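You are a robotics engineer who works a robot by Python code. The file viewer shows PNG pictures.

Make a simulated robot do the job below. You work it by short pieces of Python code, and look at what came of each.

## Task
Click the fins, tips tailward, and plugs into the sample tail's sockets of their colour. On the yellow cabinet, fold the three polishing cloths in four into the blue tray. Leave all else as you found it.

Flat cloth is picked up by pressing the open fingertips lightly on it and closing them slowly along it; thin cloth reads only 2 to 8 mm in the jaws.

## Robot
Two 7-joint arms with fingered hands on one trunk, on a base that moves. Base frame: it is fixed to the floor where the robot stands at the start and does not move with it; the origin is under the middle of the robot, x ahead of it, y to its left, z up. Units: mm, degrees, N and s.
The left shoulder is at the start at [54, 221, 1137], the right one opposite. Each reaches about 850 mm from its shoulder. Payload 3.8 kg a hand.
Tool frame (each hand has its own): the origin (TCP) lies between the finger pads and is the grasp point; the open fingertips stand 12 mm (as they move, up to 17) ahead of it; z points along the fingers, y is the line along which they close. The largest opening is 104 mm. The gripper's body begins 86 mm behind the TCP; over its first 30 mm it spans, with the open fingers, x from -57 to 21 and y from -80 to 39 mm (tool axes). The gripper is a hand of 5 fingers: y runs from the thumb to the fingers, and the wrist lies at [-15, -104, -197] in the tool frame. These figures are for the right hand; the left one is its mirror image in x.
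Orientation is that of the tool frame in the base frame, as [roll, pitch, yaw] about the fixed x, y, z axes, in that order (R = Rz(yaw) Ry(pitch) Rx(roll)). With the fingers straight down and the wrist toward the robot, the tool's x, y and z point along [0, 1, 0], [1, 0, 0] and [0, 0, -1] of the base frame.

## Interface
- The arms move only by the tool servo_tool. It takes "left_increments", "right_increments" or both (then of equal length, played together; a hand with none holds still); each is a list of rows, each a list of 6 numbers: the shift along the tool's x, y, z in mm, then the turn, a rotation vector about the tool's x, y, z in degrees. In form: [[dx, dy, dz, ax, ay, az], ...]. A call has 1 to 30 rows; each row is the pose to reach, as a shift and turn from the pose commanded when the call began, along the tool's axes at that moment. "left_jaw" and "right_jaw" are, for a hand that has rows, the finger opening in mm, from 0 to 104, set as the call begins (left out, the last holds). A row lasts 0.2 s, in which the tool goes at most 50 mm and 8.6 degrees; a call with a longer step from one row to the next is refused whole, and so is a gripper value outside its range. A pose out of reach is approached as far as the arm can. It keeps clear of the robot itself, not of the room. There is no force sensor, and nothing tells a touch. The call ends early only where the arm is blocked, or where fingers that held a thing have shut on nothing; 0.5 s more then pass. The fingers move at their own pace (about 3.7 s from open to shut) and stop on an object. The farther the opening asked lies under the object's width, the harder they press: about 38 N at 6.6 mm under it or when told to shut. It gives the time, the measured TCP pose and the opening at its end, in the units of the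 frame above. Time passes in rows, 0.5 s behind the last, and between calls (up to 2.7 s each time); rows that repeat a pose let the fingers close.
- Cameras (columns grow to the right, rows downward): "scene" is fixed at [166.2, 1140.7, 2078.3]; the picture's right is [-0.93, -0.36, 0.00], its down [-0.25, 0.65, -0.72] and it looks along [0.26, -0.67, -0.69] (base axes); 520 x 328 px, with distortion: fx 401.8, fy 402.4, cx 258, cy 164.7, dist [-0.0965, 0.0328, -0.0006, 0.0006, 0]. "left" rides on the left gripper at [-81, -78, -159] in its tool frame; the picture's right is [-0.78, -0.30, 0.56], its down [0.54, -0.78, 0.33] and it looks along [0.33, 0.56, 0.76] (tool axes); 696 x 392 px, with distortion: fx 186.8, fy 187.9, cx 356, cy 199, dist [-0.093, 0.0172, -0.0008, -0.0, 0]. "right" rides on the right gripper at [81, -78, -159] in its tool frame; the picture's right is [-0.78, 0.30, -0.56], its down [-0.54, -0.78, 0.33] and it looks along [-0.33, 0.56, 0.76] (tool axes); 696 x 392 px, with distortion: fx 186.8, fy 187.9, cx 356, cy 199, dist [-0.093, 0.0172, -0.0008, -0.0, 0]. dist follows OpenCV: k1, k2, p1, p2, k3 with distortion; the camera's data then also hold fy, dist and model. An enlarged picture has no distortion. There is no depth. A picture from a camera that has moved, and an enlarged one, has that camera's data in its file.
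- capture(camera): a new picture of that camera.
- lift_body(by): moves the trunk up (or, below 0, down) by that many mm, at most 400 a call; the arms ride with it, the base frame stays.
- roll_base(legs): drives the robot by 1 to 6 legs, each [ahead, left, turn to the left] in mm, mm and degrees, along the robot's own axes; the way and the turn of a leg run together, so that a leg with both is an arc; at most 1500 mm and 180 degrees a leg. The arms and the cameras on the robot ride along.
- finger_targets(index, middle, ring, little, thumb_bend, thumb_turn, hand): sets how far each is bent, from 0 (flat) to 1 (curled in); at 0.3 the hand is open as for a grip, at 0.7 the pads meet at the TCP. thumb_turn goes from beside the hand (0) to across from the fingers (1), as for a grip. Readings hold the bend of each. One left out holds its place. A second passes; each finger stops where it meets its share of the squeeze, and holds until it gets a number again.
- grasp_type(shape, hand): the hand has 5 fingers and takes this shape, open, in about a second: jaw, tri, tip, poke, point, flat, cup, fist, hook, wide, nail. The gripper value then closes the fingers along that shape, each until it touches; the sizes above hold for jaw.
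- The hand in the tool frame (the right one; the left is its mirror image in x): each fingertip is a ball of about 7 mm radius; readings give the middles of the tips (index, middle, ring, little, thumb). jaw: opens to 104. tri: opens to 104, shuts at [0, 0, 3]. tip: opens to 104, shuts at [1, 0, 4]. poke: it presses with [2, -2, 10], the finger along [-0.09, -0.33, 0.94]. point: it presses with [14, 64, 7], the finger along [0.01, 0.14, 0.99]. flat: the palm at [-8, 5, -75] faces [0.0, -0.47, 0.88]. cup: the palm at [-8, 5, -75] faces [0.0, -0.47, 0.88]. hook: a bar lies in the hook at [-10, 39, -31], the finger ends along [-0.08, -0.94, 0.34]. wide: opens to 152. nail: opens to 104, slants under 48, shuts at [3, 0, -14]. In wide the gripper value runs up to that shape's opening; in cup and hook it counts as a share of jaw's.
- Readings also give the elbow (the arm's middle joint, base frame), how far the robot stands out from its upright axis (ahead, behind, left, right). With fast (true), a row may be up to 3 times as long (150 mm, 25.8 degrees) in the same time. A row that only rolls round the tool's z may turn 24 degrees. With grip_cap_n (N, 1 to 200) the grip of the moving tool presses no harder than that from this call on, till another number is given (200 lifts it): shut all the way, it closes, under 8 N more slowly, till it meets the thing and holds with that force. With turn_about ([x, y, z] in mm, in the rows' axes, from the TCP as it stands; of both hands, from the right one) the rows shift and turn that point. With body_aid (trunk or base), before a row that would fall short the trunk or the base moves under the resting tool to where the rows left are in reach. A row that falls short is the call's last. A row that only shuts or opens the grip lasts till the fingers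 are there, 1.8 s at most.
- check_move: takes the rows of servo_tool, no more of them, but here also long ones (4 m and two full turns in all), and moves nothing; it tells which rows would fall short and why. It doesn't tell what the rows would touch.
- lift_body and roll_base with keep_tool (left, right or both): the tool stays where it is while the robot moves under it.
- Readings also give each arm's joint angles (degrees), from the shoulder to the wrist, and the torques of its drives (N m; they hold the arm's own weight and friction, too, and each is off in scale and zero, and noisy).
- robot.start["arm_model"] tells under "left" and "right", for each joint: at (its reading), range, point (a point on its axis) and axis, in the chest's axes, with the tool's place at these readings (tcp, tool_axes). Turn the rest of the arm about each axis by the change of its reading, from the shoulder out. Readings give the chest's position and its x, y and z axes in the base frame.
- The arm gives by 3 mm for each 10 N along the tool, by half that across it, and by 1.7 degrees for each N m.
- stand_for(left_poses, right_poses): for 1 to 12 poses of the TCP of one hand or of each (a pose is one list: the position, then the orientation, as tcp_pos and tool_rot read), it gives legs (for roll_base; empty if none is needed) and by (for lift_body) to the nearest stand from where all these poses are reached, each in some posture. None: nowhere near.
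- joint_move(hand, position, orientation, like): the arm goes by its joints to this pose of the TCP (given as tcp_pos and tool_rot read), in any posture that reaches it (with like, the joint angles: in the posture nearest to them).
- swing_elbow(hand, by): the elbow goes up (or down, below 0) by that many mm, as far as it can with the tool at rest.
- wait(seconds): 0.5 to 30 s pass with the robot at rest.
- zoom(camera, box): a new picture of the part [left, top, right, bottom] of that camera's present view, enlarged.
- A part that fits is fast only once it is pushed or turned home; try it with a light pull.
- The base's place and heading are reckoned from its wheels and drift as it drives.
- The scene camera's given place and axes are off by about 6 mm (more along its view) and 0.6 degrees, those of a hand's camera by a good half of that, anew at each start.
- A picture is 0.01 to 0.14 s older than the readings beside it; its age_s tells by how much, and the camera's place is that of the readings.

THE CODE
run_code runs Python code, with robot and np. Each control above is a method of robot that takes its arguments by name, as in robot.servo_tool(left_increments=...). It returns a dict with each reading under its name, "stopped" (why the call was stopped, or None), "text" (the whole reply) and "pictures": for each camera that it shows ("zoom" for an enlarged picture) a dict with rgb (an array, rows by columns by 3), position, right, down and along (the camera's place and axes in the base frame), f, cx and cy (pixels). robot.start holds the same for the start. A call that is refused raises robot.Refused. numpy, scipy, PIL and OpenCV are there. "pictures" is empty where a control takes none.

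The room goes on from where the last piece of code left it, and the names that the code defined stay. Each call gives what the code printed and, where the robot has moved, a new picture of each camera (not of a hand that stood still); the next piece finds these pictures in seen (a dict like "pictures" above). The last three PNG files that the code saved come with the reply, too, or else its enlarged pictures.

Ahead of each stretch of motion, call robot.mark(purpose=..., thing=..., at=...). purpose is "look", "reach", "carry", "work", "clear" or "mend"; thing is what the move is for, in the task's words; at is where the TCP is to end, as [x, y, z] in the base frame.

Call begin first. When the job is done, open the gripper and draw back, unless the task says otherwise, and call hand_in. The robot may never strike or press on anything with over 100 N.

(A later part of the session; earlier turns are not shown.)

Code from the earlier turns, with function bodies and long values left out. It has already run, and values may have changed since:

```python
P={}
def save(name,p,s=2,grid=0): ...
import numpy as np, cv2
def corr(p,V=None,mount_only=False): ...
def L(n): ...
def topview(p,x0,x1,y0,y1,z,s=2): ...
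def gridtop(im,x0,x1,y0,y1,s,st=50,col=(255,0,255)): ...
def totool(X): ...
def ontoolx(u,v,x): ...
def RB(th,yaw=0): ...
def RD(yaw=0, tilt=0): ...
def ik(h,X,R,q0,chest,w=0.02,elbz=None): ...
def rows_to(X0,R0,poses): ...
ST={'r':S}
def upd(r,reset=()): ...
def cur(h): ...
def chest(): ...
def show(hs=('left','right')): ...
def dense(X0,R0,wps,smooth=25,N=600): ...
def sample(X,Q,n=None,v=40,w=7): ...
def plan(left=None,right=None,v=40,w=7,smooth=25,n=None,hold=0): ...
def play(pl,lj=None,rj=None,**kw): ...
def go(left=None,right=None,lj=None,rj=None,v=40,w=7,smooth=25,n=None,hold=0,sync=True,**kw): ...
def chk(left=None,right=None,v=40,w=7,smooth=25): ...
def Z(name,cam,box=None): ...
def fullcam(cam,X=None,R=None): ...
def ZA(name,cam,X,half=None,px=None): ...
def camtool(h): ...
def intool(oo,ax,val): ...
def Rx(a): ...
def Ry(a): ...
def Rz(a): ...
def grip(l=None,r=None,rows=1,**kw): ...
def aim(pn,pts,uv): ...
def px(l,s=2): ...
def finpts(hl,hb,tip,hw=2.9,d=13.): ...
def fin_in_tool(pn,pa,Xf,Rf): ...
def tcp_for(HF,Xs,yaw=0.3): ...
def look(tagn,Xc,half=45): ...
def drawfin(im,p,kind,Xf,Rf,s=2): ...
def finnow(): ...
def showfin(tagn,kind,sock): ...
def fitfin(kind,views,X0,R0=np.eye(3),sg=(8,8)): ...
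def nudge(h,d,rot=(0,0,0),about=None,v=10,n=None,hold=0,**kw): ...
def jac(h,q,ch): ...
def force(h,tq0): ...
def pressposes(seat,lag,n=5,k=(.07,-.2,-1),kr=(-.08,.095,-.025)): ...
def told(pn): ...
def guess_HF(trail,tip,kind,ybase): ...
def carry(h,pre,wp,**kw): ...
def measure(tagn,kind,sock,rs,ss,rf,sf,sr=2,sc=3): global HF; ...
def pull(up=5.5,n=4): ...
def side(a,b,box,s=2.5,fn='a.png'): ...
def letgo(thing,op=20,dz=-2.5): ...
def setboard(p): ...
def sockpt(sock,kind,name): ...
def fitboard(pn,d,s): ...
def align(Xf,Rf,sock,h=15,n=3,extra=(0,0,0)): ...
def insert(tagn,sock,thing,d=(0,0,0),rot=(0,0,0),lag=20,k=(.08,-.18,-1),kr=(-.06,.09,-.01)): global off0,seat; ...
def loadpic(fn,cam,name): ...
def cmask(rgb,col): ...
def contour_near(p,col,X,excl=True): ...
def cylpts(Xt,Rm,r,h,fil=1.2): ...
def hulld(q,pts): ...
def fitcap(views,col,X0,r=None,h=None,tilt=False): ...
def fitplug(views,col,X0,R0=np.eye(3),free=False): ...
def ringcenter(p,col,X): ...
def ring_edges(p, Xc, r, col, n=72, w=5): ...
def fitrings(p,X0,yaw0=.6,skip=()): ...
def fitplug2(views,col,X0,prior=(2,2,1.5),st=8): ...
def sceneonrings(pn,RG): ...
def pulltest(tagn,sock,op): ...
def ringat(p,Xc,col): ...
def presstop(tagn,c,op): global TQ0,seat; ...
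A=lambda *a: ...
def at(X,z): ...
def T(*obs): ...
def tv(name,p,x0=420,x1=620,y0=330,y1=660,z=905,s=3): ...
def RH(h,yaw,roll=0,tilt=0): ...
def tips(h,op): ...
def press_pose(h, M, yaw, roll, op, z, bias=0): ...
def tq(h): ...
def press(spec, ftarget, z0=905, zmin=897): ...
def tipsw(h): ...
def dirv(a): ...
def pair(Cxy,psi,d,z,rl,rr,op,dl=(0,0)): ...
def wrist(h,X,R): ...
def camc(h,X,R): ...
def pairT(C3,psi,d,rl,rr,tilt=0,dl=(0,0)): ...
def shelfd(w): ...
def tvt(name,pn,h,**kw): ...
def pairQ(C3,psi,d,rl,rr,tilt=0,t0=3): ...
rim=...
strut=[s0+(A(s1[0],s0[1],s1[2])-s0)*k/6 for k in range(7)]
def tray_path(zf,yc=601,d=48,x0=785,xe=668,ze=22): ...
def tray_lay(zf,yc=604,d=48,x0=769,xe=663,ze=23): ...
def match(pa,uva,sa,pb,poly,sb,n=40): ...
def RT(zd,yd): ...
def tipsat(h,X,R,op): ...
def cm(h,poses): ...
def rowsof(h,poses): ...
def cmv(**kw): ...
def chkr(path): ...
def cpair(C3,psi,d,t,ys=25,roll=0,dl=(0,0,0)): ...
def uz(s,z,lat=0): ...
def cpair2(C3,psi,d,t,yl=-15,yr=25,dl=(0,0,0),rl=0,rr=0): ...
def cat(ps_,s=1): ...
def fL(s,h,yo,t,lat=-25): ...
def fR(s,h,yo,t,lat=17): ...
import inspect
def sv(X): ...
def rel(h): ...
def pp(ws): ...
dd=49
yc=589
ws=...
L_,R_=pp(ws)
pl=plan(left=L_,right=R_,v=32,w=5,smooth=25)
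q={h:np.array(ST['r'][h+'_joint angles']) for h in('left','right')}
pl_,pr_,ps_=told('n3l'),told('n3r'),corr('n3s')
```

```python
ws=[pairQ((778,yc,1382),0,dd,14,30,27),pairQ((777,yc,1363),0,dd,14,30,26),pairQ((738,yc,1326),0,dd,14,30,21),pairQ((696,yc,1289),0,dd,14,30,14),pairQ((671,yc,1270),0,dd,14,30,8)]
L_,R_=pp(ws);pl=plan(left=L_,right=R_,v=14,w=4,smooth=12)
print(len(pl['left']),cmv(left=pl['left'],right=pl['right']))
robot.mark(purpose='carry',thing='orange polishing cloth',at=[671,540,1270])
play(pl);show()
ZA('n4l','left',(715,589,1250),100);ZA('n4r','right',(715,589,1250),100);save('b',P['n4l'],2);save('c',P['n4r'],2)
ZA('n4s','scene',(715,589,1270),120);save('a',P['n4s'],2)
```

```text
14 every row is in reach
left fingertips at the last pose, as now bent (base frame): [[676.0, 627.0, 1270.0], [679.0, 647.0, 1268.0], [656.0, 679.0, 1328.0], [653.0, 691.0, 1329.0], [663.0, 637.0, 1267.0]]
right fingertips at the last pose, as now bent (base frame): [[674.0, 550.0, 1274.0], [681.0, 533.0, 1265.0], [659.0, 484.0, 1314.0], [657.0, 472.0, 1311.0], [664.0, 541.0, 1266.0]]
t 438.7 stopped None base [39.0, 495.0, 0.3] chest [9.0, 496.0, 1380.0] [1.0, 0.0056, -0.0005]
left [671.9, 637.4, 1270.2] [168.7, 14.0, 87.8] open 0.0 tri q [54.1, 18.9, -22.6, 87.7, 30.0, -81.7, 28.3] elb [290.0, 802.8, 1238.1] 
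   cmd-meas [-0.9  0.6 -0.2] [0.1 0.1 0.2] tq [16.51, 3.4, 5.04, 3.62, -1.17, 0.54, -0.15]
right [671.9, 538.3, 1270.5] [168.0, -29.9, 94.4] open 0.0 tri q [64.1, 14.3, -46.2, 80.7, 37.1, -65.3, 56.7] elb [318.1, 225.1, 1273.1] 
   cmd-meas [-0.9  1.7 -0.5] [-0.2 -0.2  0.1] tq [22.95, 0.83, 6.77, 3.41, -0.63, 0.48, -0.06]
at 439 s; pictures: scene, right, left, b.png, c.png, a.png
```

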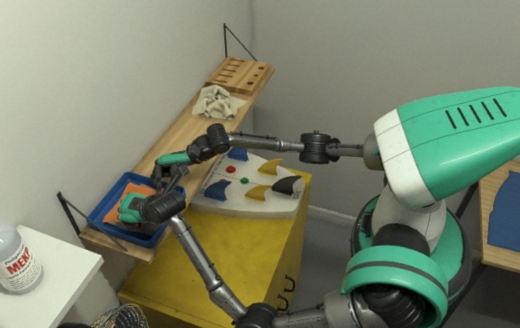

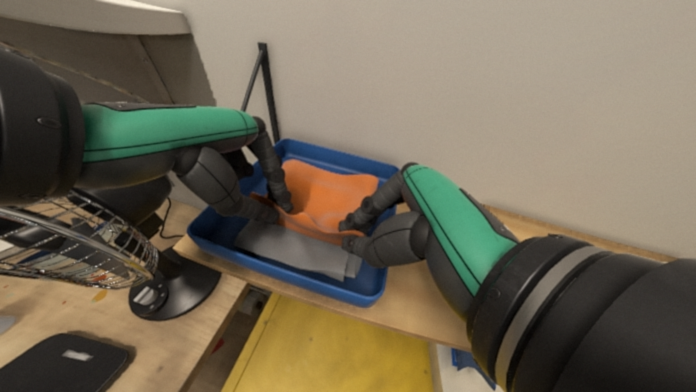

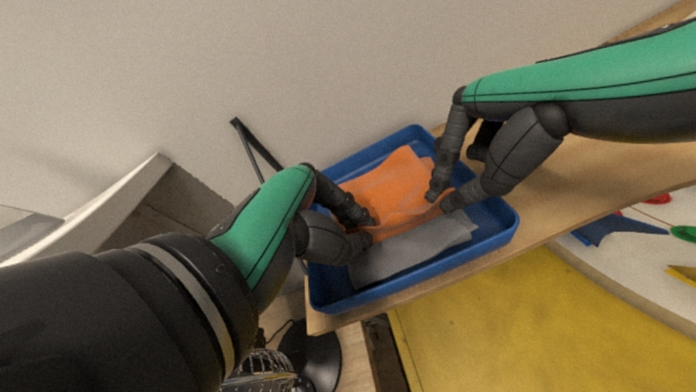

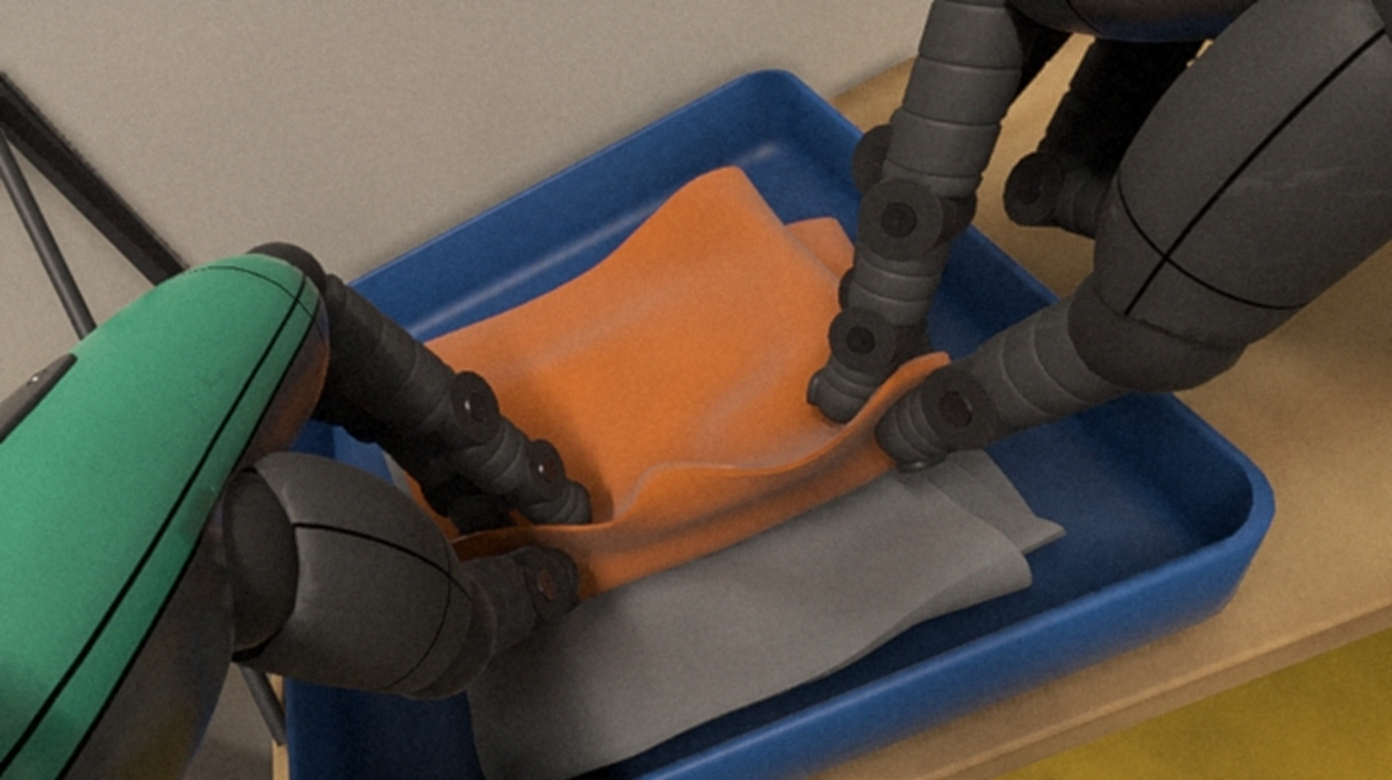

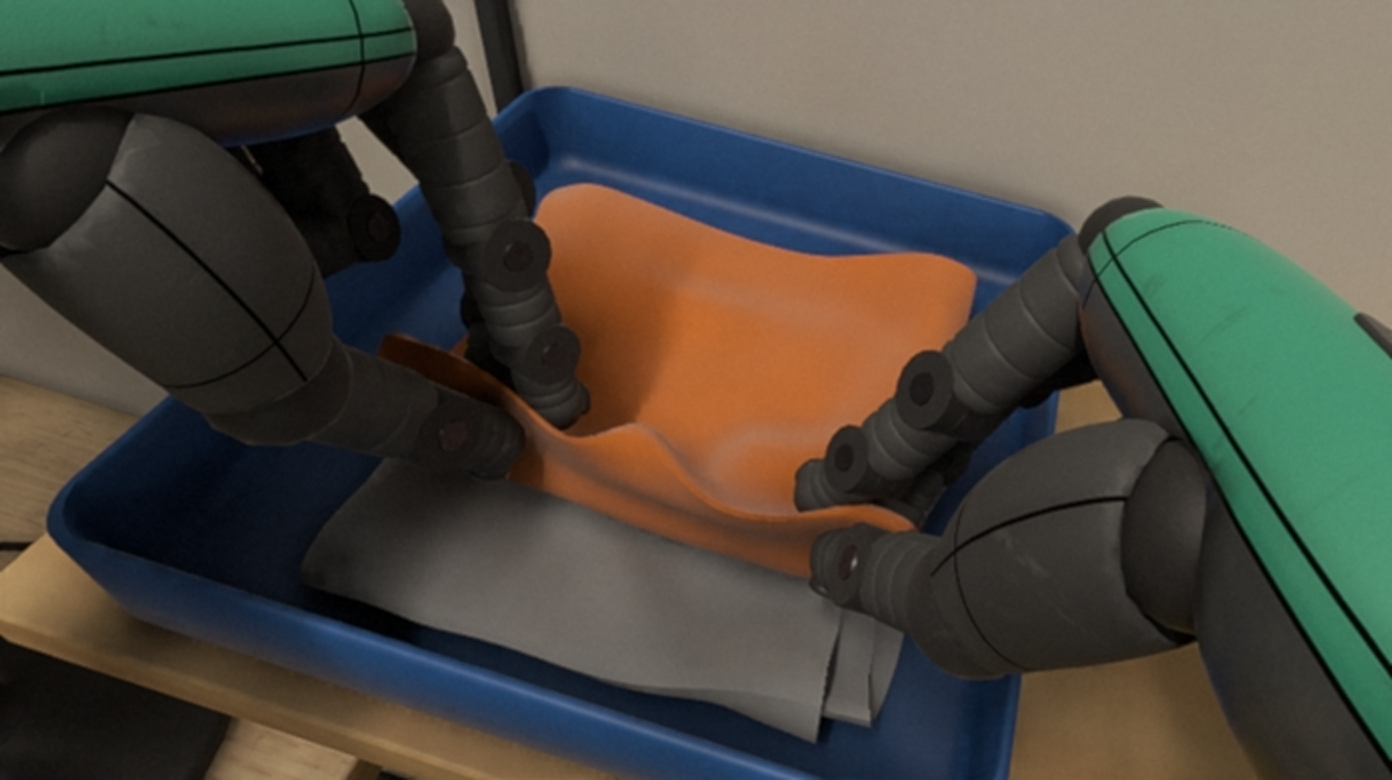

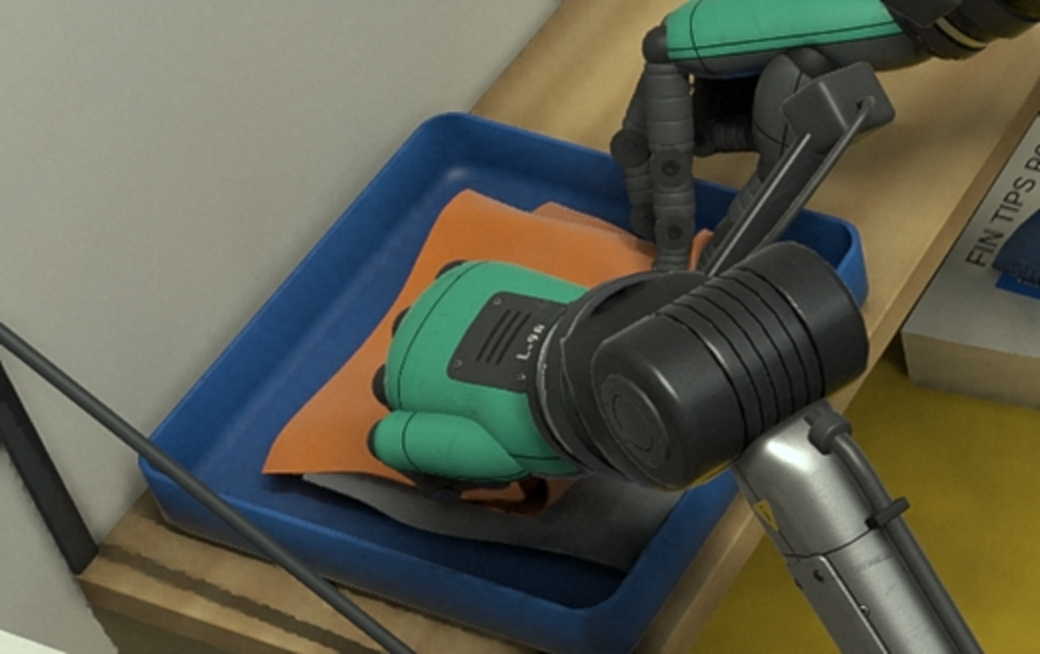

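```python
seq=[(670,1270.5,8),(668,1271,8),(665,1272,8),(662,1274,8),(659,1277,8),(656,1282,8),(652,1296,9),(645,1318,11),(635,1340,14)]
ws=[pairQ((x,yc,z),0,dd,14,30,t) for x,z,t in seq];L_,R_=pp(ws)
robot.mark(purpose='clear',thing='orange polishing cloth',at=[635,540,1340])
play({'left':L_,'right':R_},lj=32,rj=32);show()
ZA('n5l','left',(715,589,1250),100);ZA('n5r','right',(715,589,1250),100);save('b',P['n5l'],2);save('c',P['n5r'],2)
ZA('n5s','scene',(715,589,1270),120);save('a',P['n5s'],2)
```

```text
t 441.1 stopped None base [38.9, 495.0, 0.3] chest [9.3, 496.2, 1380.0] [1.0, 0.0056, -0.0008]
left [636.0, 638.8, 1341.0] [162.4, 13.7, 86.6] open 33.5 tri q [55.4, 20.9, -20.2, 99.5, 29.8, -88.1, 31.3] elb [290.1, 814.0, 1245.8] 
   cmd-meas [-1.  -0.8 -1. ] [ 0.1  0.2 -0.1] tq [15.25, 1.18, 3.9, 3.5, -0.35, 0.8, 0.0]
right [636.8, 537.8, 1341.2] [161.0, -29.0, 97.7] open 32.3 tri q [66.2, 16.7, -44.2, 92.8, 34.2, -72.3, 60.7] elb [320.0, 212.9, 1283.8] 
   cmd-meas [-1.8  2.2 -1.2] [ 0.  -0.   0.2] tq [21.18, -0.67, 6.6, 3.34, -0.17, 0.91, -0.04]
at 441 s; pictures: scene, right, left, b.png, c.png, a.png
```

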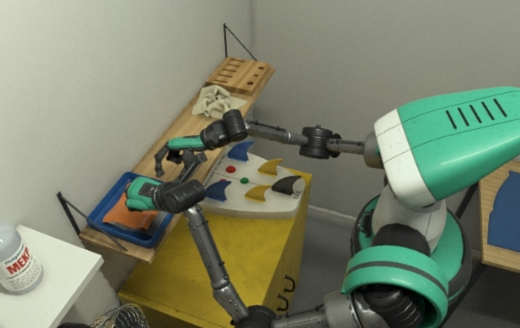

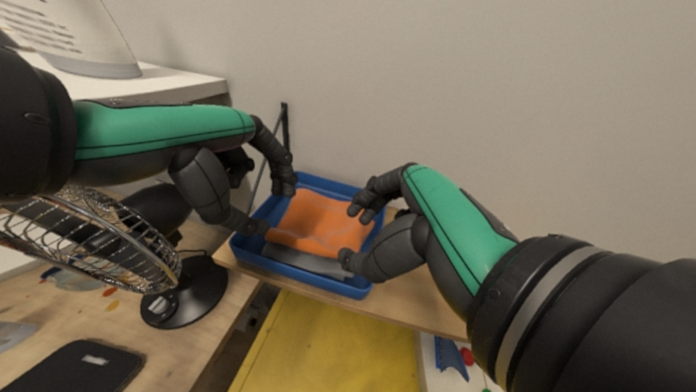

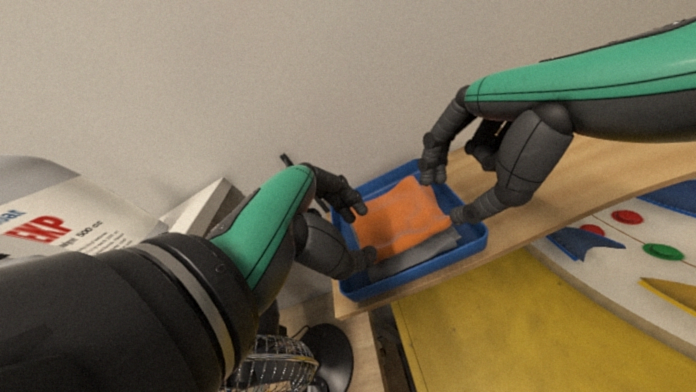

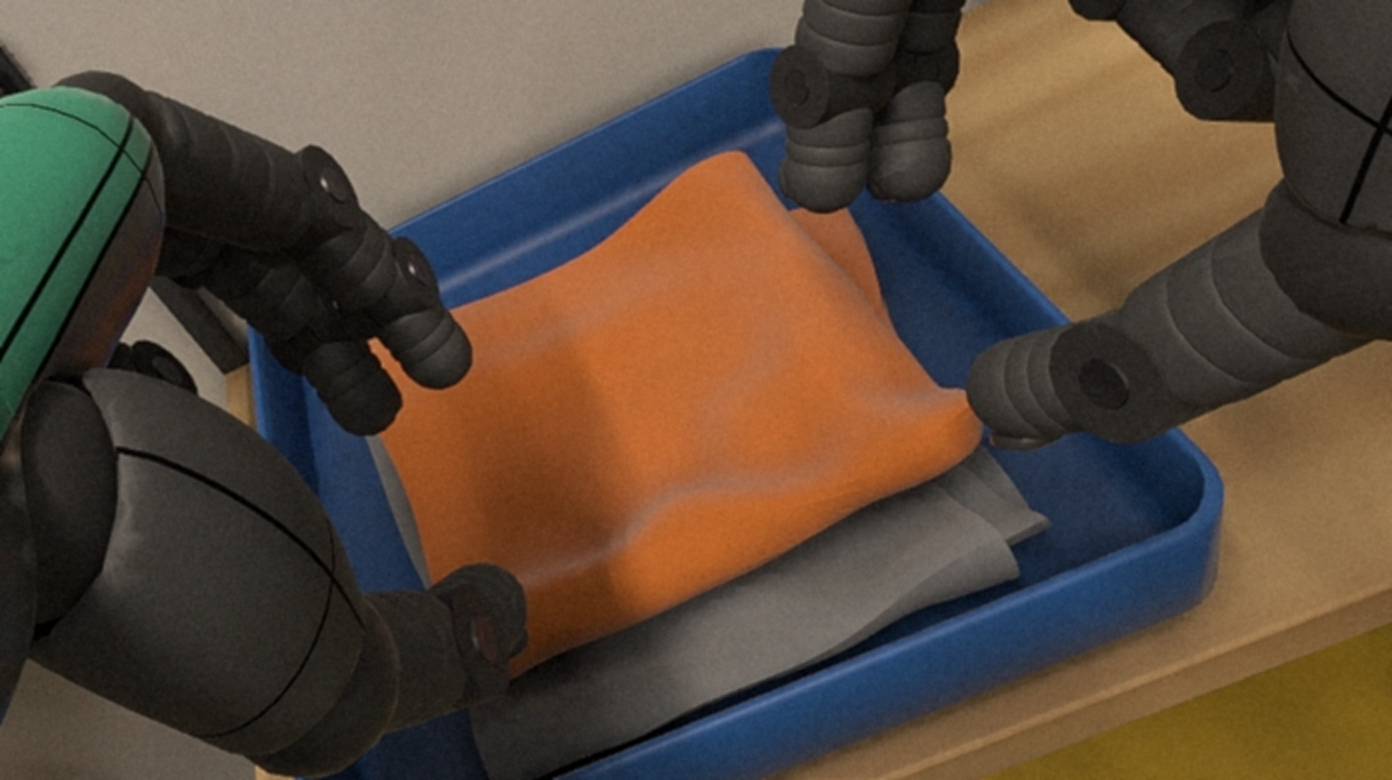

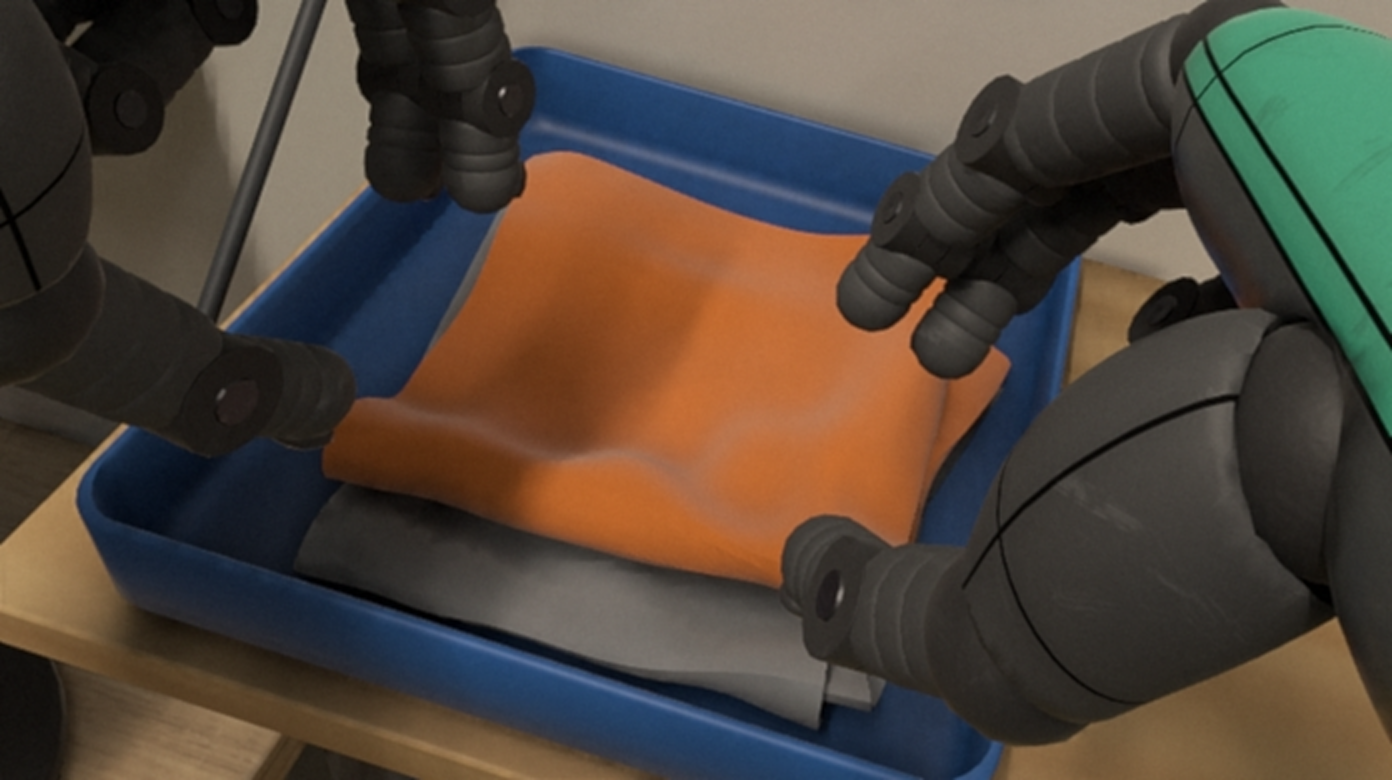

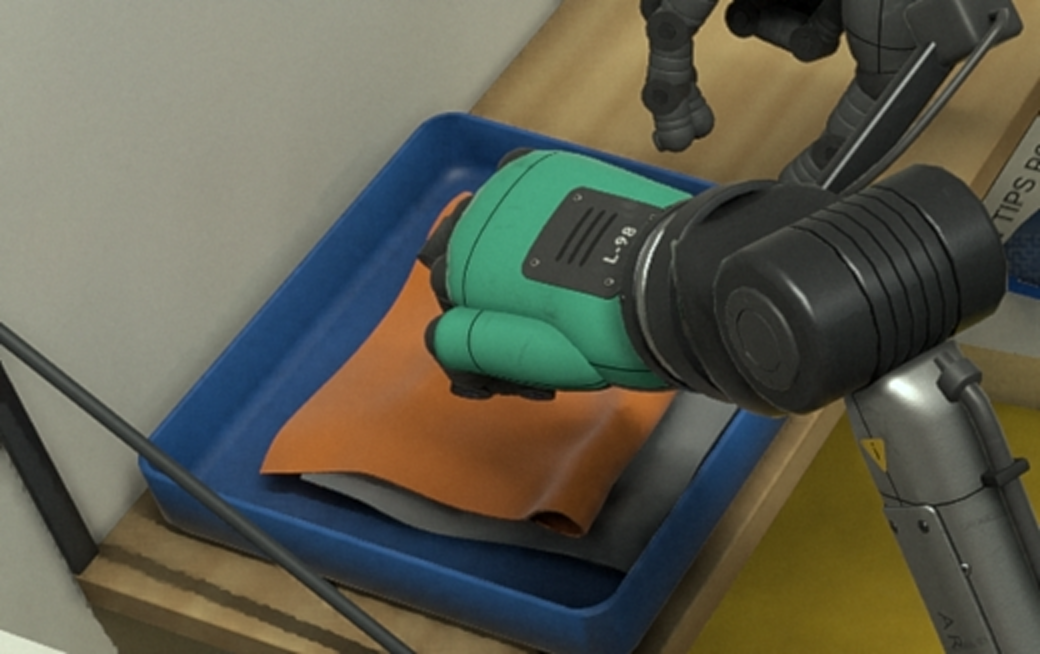

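```python
ZA('p0s','scene',(700,65,1245),105);save('a',P['p0s'],2)
tv('b.png',corr('p0s'),580,830,-70,200,1238,4)
print([k for k in P.keys()][-120:])
```

```text
['c_or', 'c_gr', 'c_cr', 'r1r', 'r1s', 'r1w', 'r3r', 'r3s', 'r4r', 'r4s', 'r4b', 'r5r', 'r5s', 'r6r', 'r6s', 'r7r', 'r7s', 'r8r', 'r8s', 'r8b', 'r9r', 'r9s', 'r10ar', 'r10as', 'r10br', 'r10bs', 's1r', 's1s', 's3r', 's3s', 't1b', 't1r', 't1s', 't2r', 't2s', 't3r', 't3s', 't4ar', 't4as', 't4br', 't4bs', 'u1r', 'u1s', 'u3r', 'u3s', 'v1b', 'v1r', 'v1s', 'v2r', 'v2s', 'v3r', 'v3s', 'v4ar', 'v4as', 'v4br', 'v4bs', 'c_all', 'g1l', 'g2l', 'g3l', 'g4l', 'h1l', 'h2l', 'h2s', 'k1l', 'k1L', 'k1R', 'k2l', 'k3r', 'k3s', 'k2L', 'k2R', 'tr', 'trl', 'trr', 'trs', 'o1l', 'o2l', 'o3R', 'o3L', 'o3r', 'o3l', 'o3s', 'o4l', 'pl_r', 'pr_l', 'pl_l', 'pr_r', 'm1l', 'm2l', 'm3l', 'm3r', 'm3s', 'm4l', 'm5l', 'm5r', 'm6l', 'm6r', 'm6s', 'm7l', 'm7r', 'm8l', 'm8r', 'm9l', 'm9r', 'n1l', 'n1r', 'n1s', 'n2l', 'n2r', 'n2s', 'n3l', 'n3s', 'n4l', 'n4r', 'n4s', 'n5l', 'n5r', 'n5s', 'p0s']
at 441 s; pictures: a.png, b.png
```

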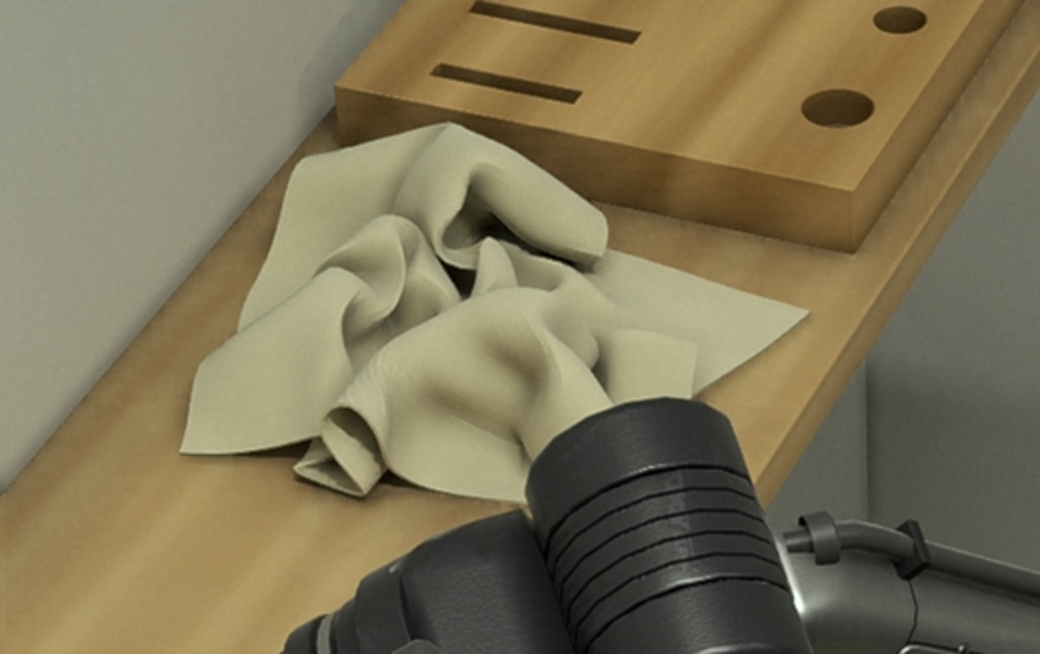

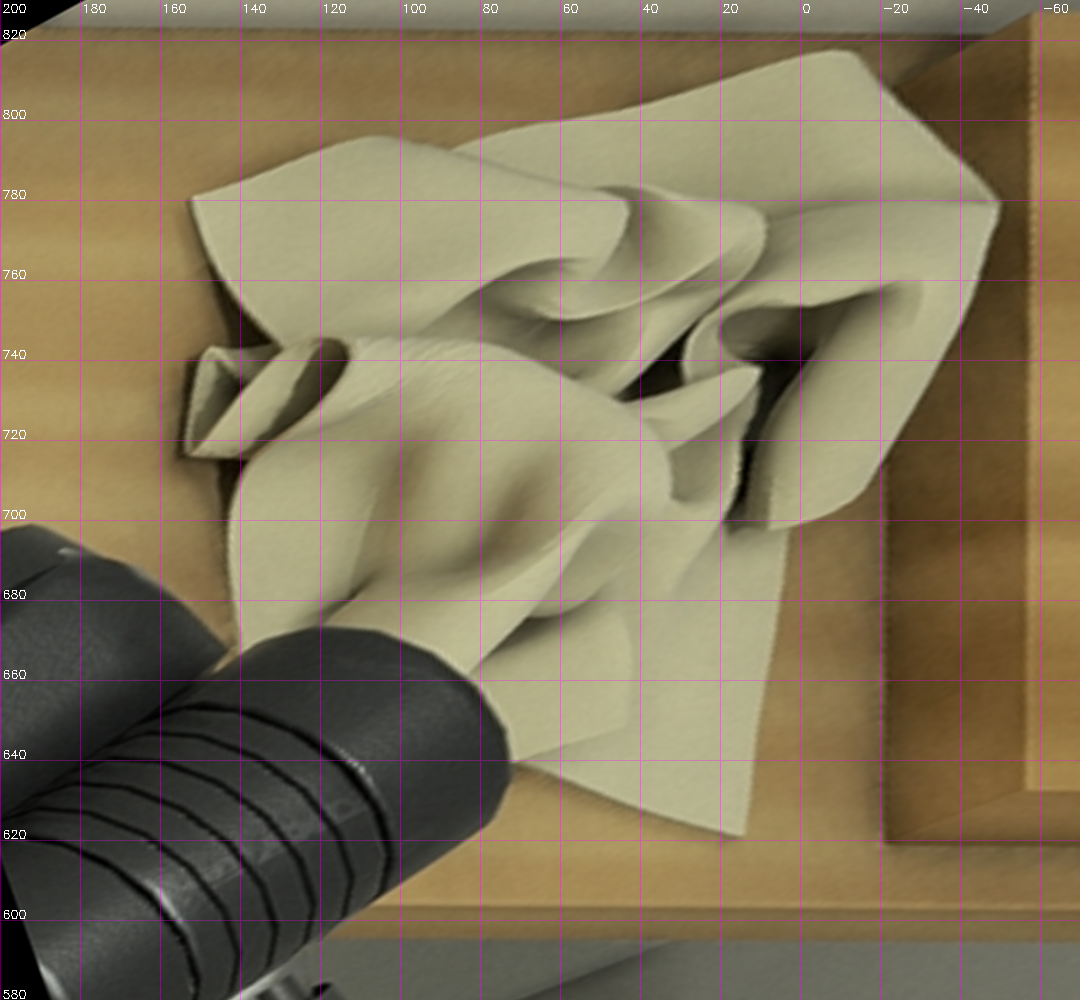

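```python
show()
save('a',P['c_cr'],2)
tv('b.png',corr('c_cr'),580,830,-70,200,1236,4)
```

```text
t 441.1 stopped None base [38.9, 495.0, 0.3] chest [9.3, 496.2, 1380.0] [1.0, 0.0056, -0.0008]
left [636.0, 638.8, 1341.0] [162.4, 13.7, 86.6] open 33.5 tri q [55.4, 20.9, -20.2, 99.5, 29.8, -88.1, 31.3] elb [290.1, 814.0, 1245.8] 
   cmd-meas [-1.  -0.8 -1. ] [ 0.1  0.2 -0.1] tq [15.25, 1.18, 3.9, 3.5, -0.35, 0.8, 0.0]
right [636.8, 537.8, 1341.2] [161.0, -29.0, 97.7] open 32.3 tri q [66.2, 16.7, -44.2, 92.8, 34.2, -72.3, 60.7] elb [320.0, 212.9, 1283.8] 
   cmd-meas [-1.8  2.2 -1.2] [ 0.  -0.   0.2] tq [21.18, -0.67, 6.6, 3.34, -0.17, 0.91, -0.04]
at 441 s; pictures: a.png, b.png
```

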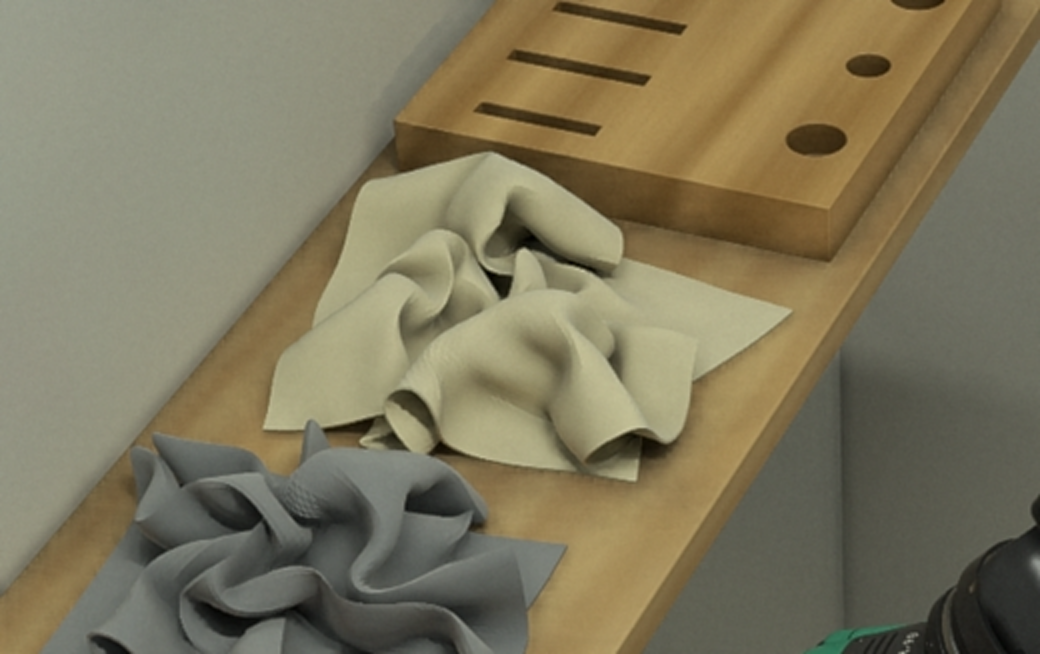

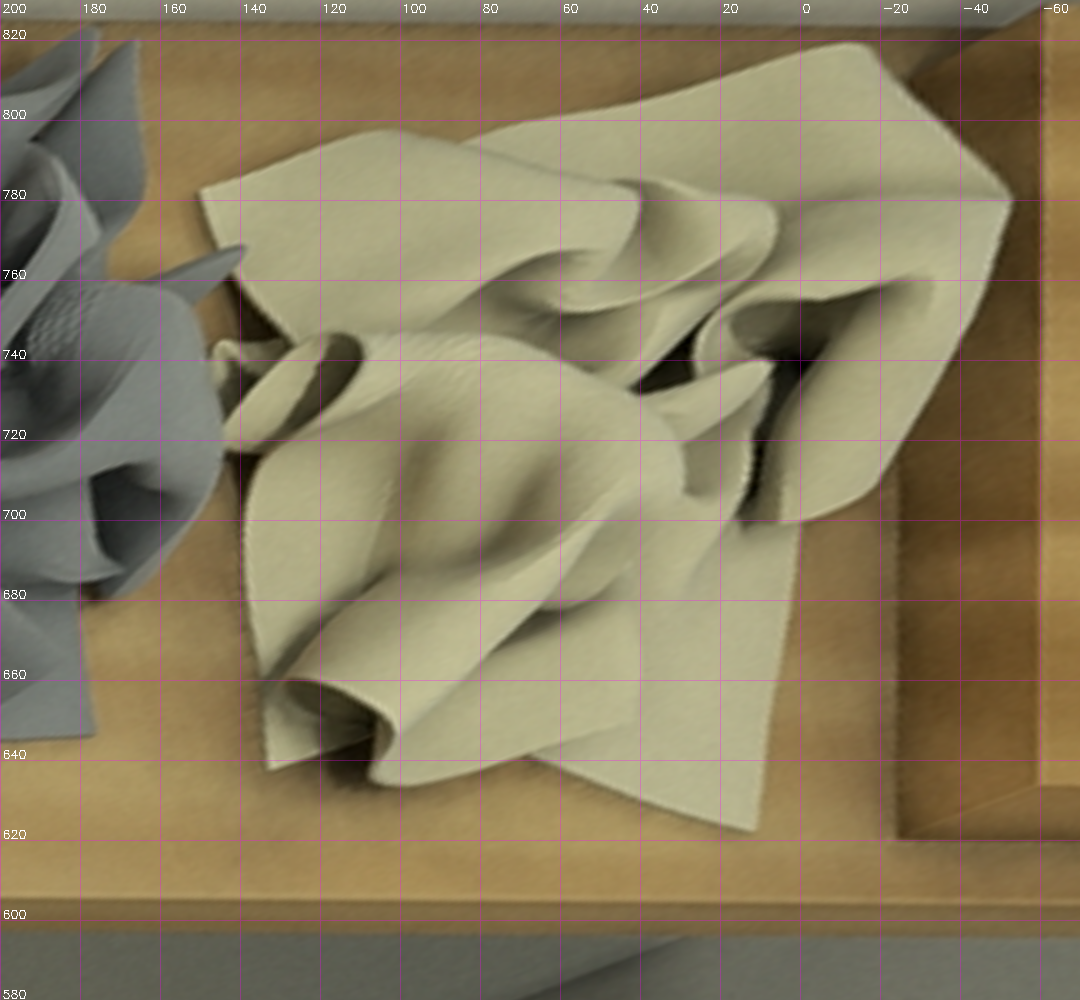

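```python
def simq(h,poses,every=1,q0=None,ch=None):
    q=np.array(ST['r'][h+'_joint angles']) if q0 is None else q0
    for i,(X,R) in enumerate(poses):
        q,e,pts=ik(h,X,R,q,ch if ch is not None else chest())
        if i%every==0 or i==len(poses)-1: print(h[0],np.round(X),q.round(),round(e,1),'elb',pts[3].round(),'wr',wrist(h,X,R).round())
    return q
opc=68;M0=A(731,119)
hov=press_pose('right',M0,-3,0,opc,1290)
pl=plan(right=[(A(660,400,1350),RH('right',0,18,10)),(A(715,180,1335),RH('right',-3,3,5)),hov],v=40,w=6)
print(len(pl['right']),cmv(right=pl['right'])[:200]);q=simq('right',pl['right'],3)
sl=[press_pose('right',M0+(A(676,412)-M0)*k/8,-3+7*k/8,0,opc,1234) for k in range(9)]
q=simq('right',sl,2,q)
```

```text
13 every row is in reach
right fingertips at the last pose, as now bent (base frame): [[756.0, 125.0, 1298.0], [755.0, 107.0, 1298.0], [723.0, 93.0, 1356.0], [720.0, 82.0, 1363.0], [708.0, 119.0, 1298.0]
r [ 639.  519. 1341.] [ 67.  18. -44.  93.  36. -74.  59.] 0.0 elb [ 320.  204. 1288.] wr [ 491.  416. 1473.]
r [ 659.  410. 1348.] [ 72.  26. -40.  87.  44. -82.  47.] 0.0 elb [ 315.  167. 1316.] wr [ 520.  338. 1508.]
r [ 685.  299. 1343.] [ 75.  32. -39.  77.  48. -83.  32.] 0.0 elb [ 306.  138. 1335.] wr [ 555.  253. 1518.]
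r [ 713.  188. 1333.] [ 81.  34. -40.  59.  49. -80.  15.] 0.0 elb [ 305.  130. 1361.] wr [ 591.  167. 1519.]
r [ 731.  119. 1301.] [ 87.  30. -42.  37.  49. -75.  -0.] 0.0 elb [ 315.  148. 1387.] wr [ 623.  110. 1497.]
r [ 731.  119. 1245.] [ 79.  33. -42.  43.  49. -71.   2.] 0.0 elb [ 307.  136. 1351.] wr [ 623.  110. 1441.]
r [ 717.  192. 1245.] [ 74.  33. -43.  58.  47. -76.  13.] 0.0 elb [ 303.  135. 1329.] wr [ 610.  180. 1441.]
r [ 703.  265. 1245.] [ 72.  30. -45.  67.  45. -79.  22.] 0.0 elb [ 308.  148. 1319.] wr [ 596.  250. 1441.]
r [ 690.  339. 1245.] [ 72.  25. -48.  72.  42. -82.  29.] 0.0 elb [ 317.  172. 1314.] wr [ 583.  320. 1441.]
r [ 676.  412. 1245.] [ 73.  18. -50.  73.  39. -84.  34.] 0.0 elb [ 328.  206. 1314.] wr [ 570.  390. 1441.]
at 441 s; pictures: scene
```

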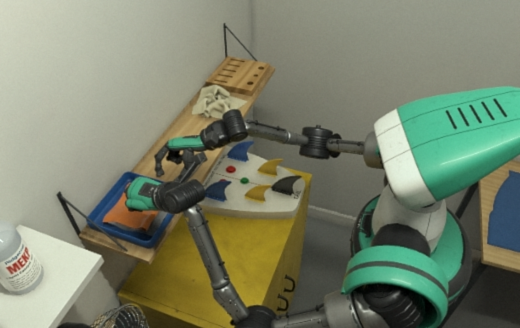

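```python
pl=plan(left=[(A(590,625,1340),RH('left',-5,8,28)),(A(515,570,1300),RD(-15,52))],right=[(A(660,400,1350),RH('right',0,18,10)),(A(715,180,1335),RH('right',-3,3,5)),hov],v=40,w=6)
print(len(pl['right']),cmv(left=pl['left'],right=pl['right'])[:100]);q=simq('left',pl['left'],4)
print(min(np.linalg.norm(camc('left',*a)-camc('right',*b)) for a,b in zip(pl['left'],pl['right'])))
robot.mark(purpose='reach',thing='cream polishing cloth',at=[731,119,1246])
play(pl,rj=opc,lj=56);show()
ZA('p1r','right',(715,85,1240),110);save('b',P['p1r'],2)
ZA('p1s','scene',(700,65,1245),105);save('a',P['p1s'],2)
tvt('c.png','p1r','right',box=(580,830,-70,200,4),z=1235);print(tipsw('right'))
```

```text
13 every row is in reach
left fingertips at the last pose, as now bent (base frame): [[530.0, 557.0, 13
l [ 628.  636. 1340.] [ 54.  22. -21. 103.  29. -88.  32.] 0.0 elb [ 286.  816. 1240.] wr [ 469.  695. 1485.]
l [ 582.  618. 1334.] [ 43.  26. -23. 121.  19. -83.  35.] 0.0 elb [ 250.  835. 1203.] wr [ 396.  669. 1447.]
l [ 544.  591. 1315.] [ 30.  30. -26. 134.   7. -70.  38.] 0.0 elb [ 198.  852. 1167.] wr [ 341.  652. 1387.]
l [ 515.  570. 1300.] [ 19.  32. -29. 139.  -7. -57.  40.] 0.0 elb [ 153.  860. 1146.] wr [ 307.  641. 1339.]
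78.67849232517716
t 444.3 stopped None base [39.0, 495.0, 0.3] chest [8.9, 496.3, 1378.9] [1.0, 0.0056, -0.0006]
left [515.7, 570.7, 1301.4] [128.1, 0.1, 75.2] open 55.3 tri q [19.8, 32.3, -29.7, 139.3, -6.5, -58.2, 41.0] elb [156.9, 861.9, 1148.0] 
   cmd-meas [-0.7 -0.7 -1.4] [ 0.1 -0.1 -0.2] tq [9.13, 1.89, 4.04, 4.16, -0.85, 0.72, 0.01]
right [732.0, 117.0, 1301.9] [179.1, -0.3, 86.9] open 66.5 tri q [87.7, 29.4, -42.2, 34.6, 48.8, -74.6, -0.9] elb [315.0, 151.1, 1390.1] 
   cmd-meas [-1.1  2.  -0.5] [-0.3  0.   0.1] tq [23.54, 1.05, 3.01, 4.96, 0.1, 0.73, 0.08]
[[ 773.6  123.3 1297.8]
 [ 772.5  106.1 1298.2]
 [ 689.8  119.3 1298.5]]
at 444 s; pictures: scene, right, left, b.png, a.png, c.png
```

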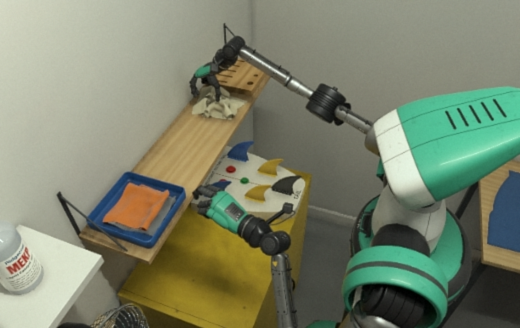

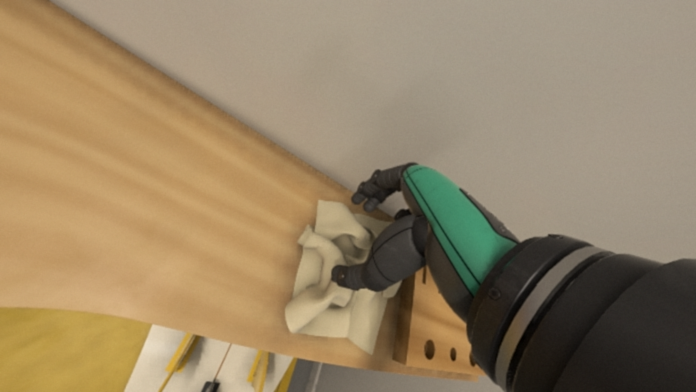

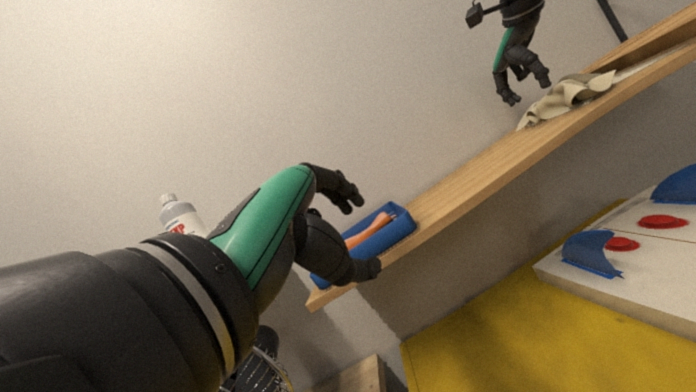

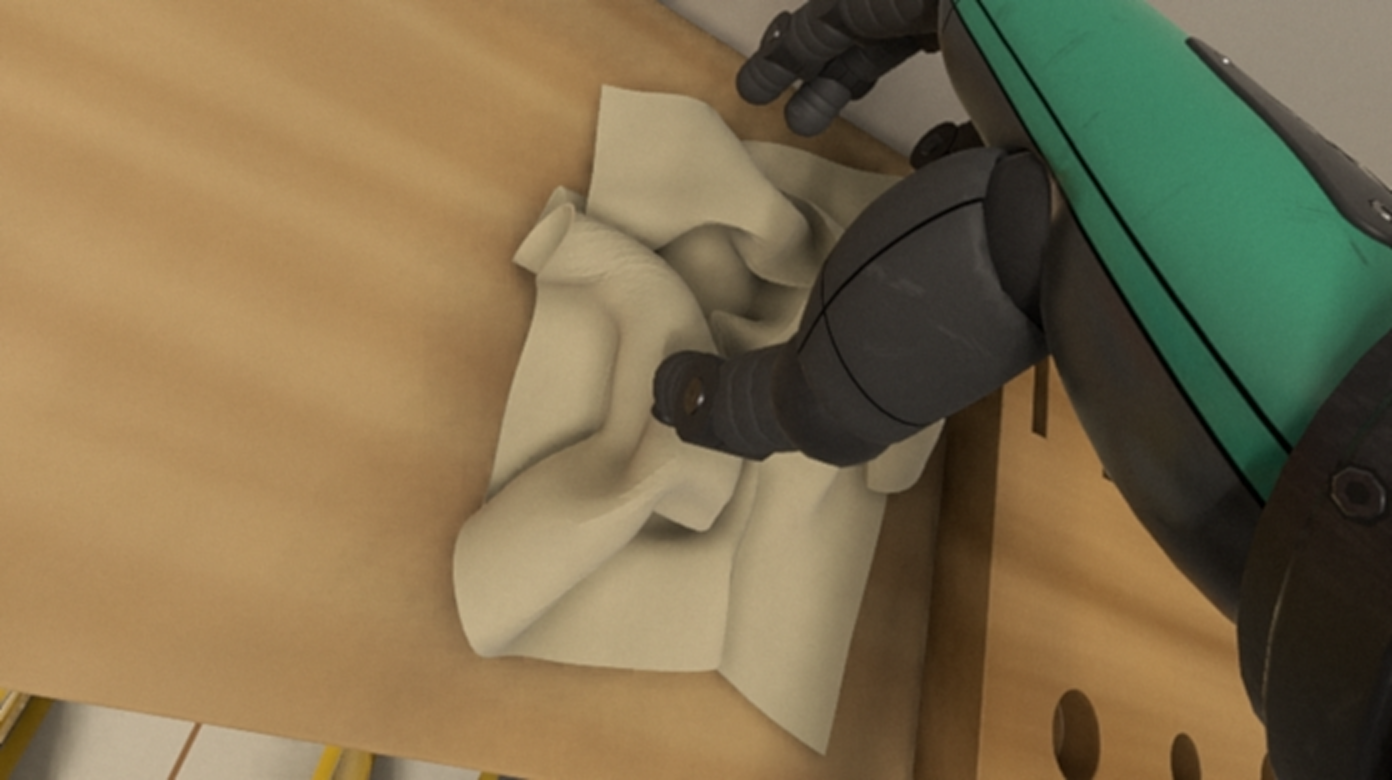

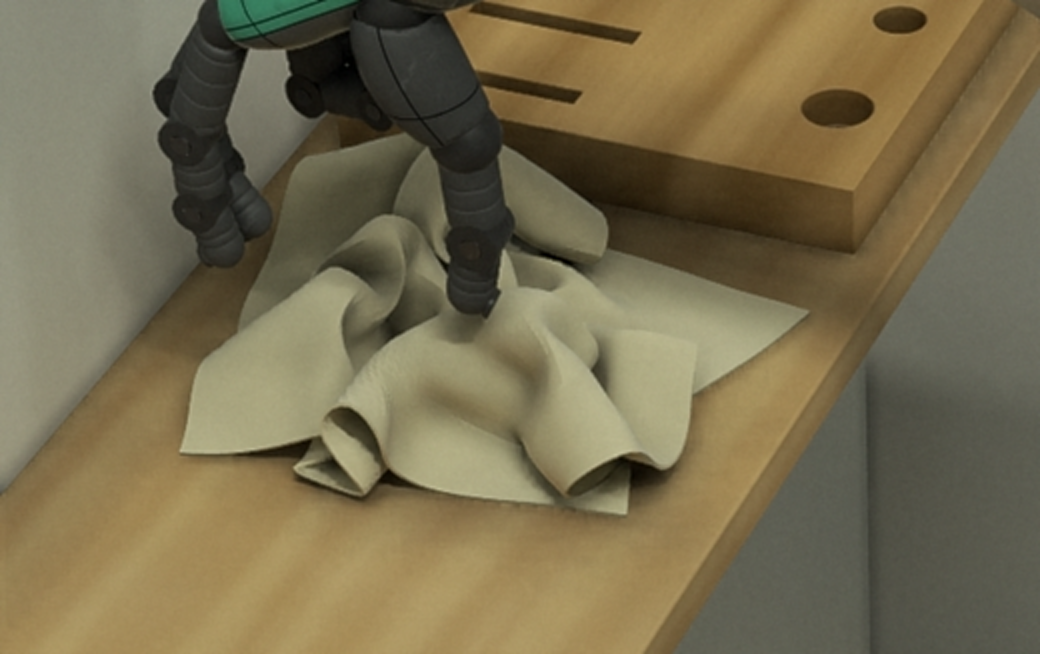

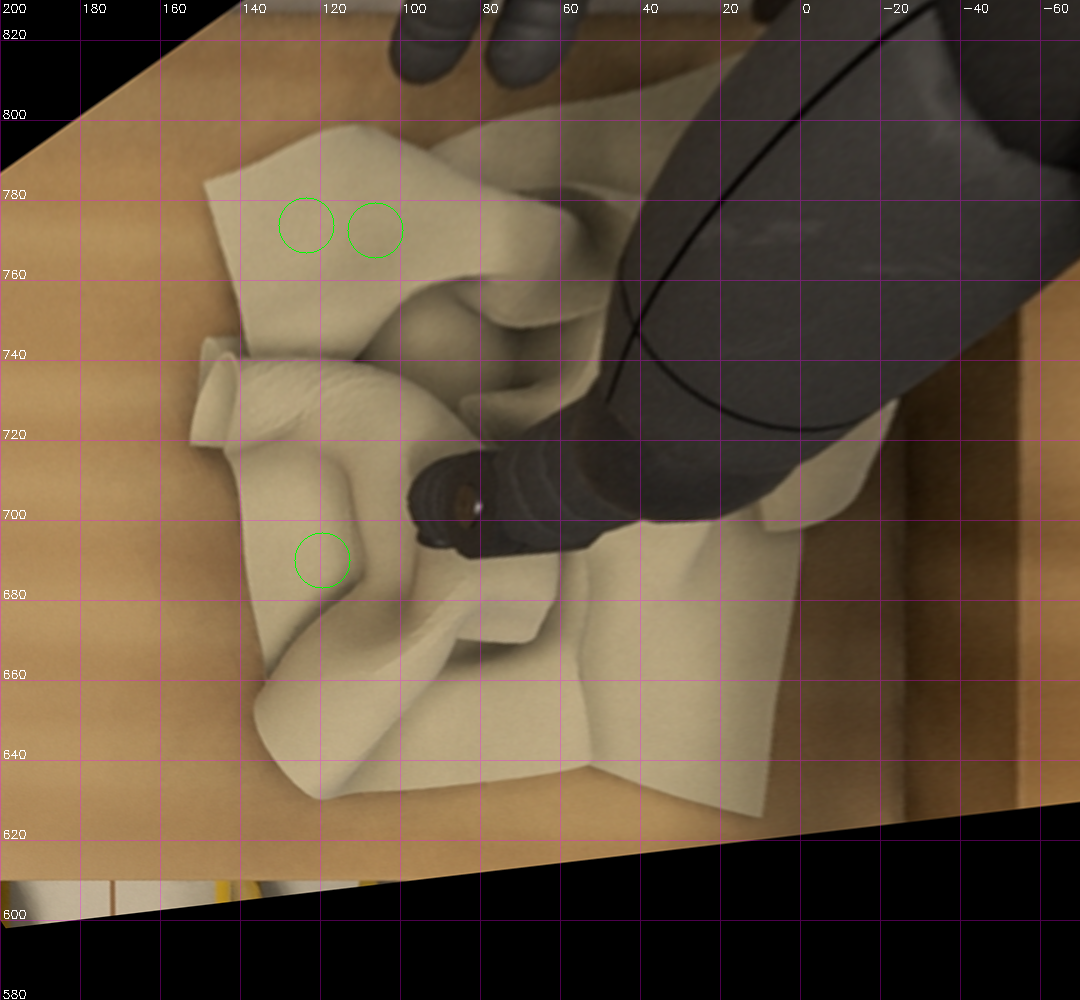

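```python
M0=A(734,125)
robot.mark(purpose='reach',thing='cream polishing cloth',at=[734,125,1246])
play({'right':[press_pose('right',M0,-3,0,opc,z) for z in (1272,1254,1243,1241)]})
zz,t0=press({'right':(M0,-3,0,opc)},{'right':4},z0=1234.5,zmin=1228)
print(zz);show(['right'])
```

```text
[('right', 1234.5, np.float64(-0.3), np.float64(0.3))]
[('right', np.float64(1232.3), np.float64(2.8), np.float64(1.9))]
{'right': np.float64(1232.3305263279722)}
t 446.7 stopped None base [39.0, 495.0, 0.3] chest [8.3, 496.3, 1379.0] [1.0, 0.0056, -0.0001]
right [734.7, 123.2, 1245.7] [179.0, -0.2, 86.9] open 66.5 tri q [79.5, 31.2, -41.4, 40.7, 48.5, -70.8, 2.1] elb [310.2, 142.1, 1354.0] 
   cmd-meas [-0.8  1.8 -1.9] [-0.2  0.1  0.1] tq [22.4, 0.86, 3.15, 3.91, 0.14, 0.58, -0.02]
at 447 s; pictures: scene, right
```

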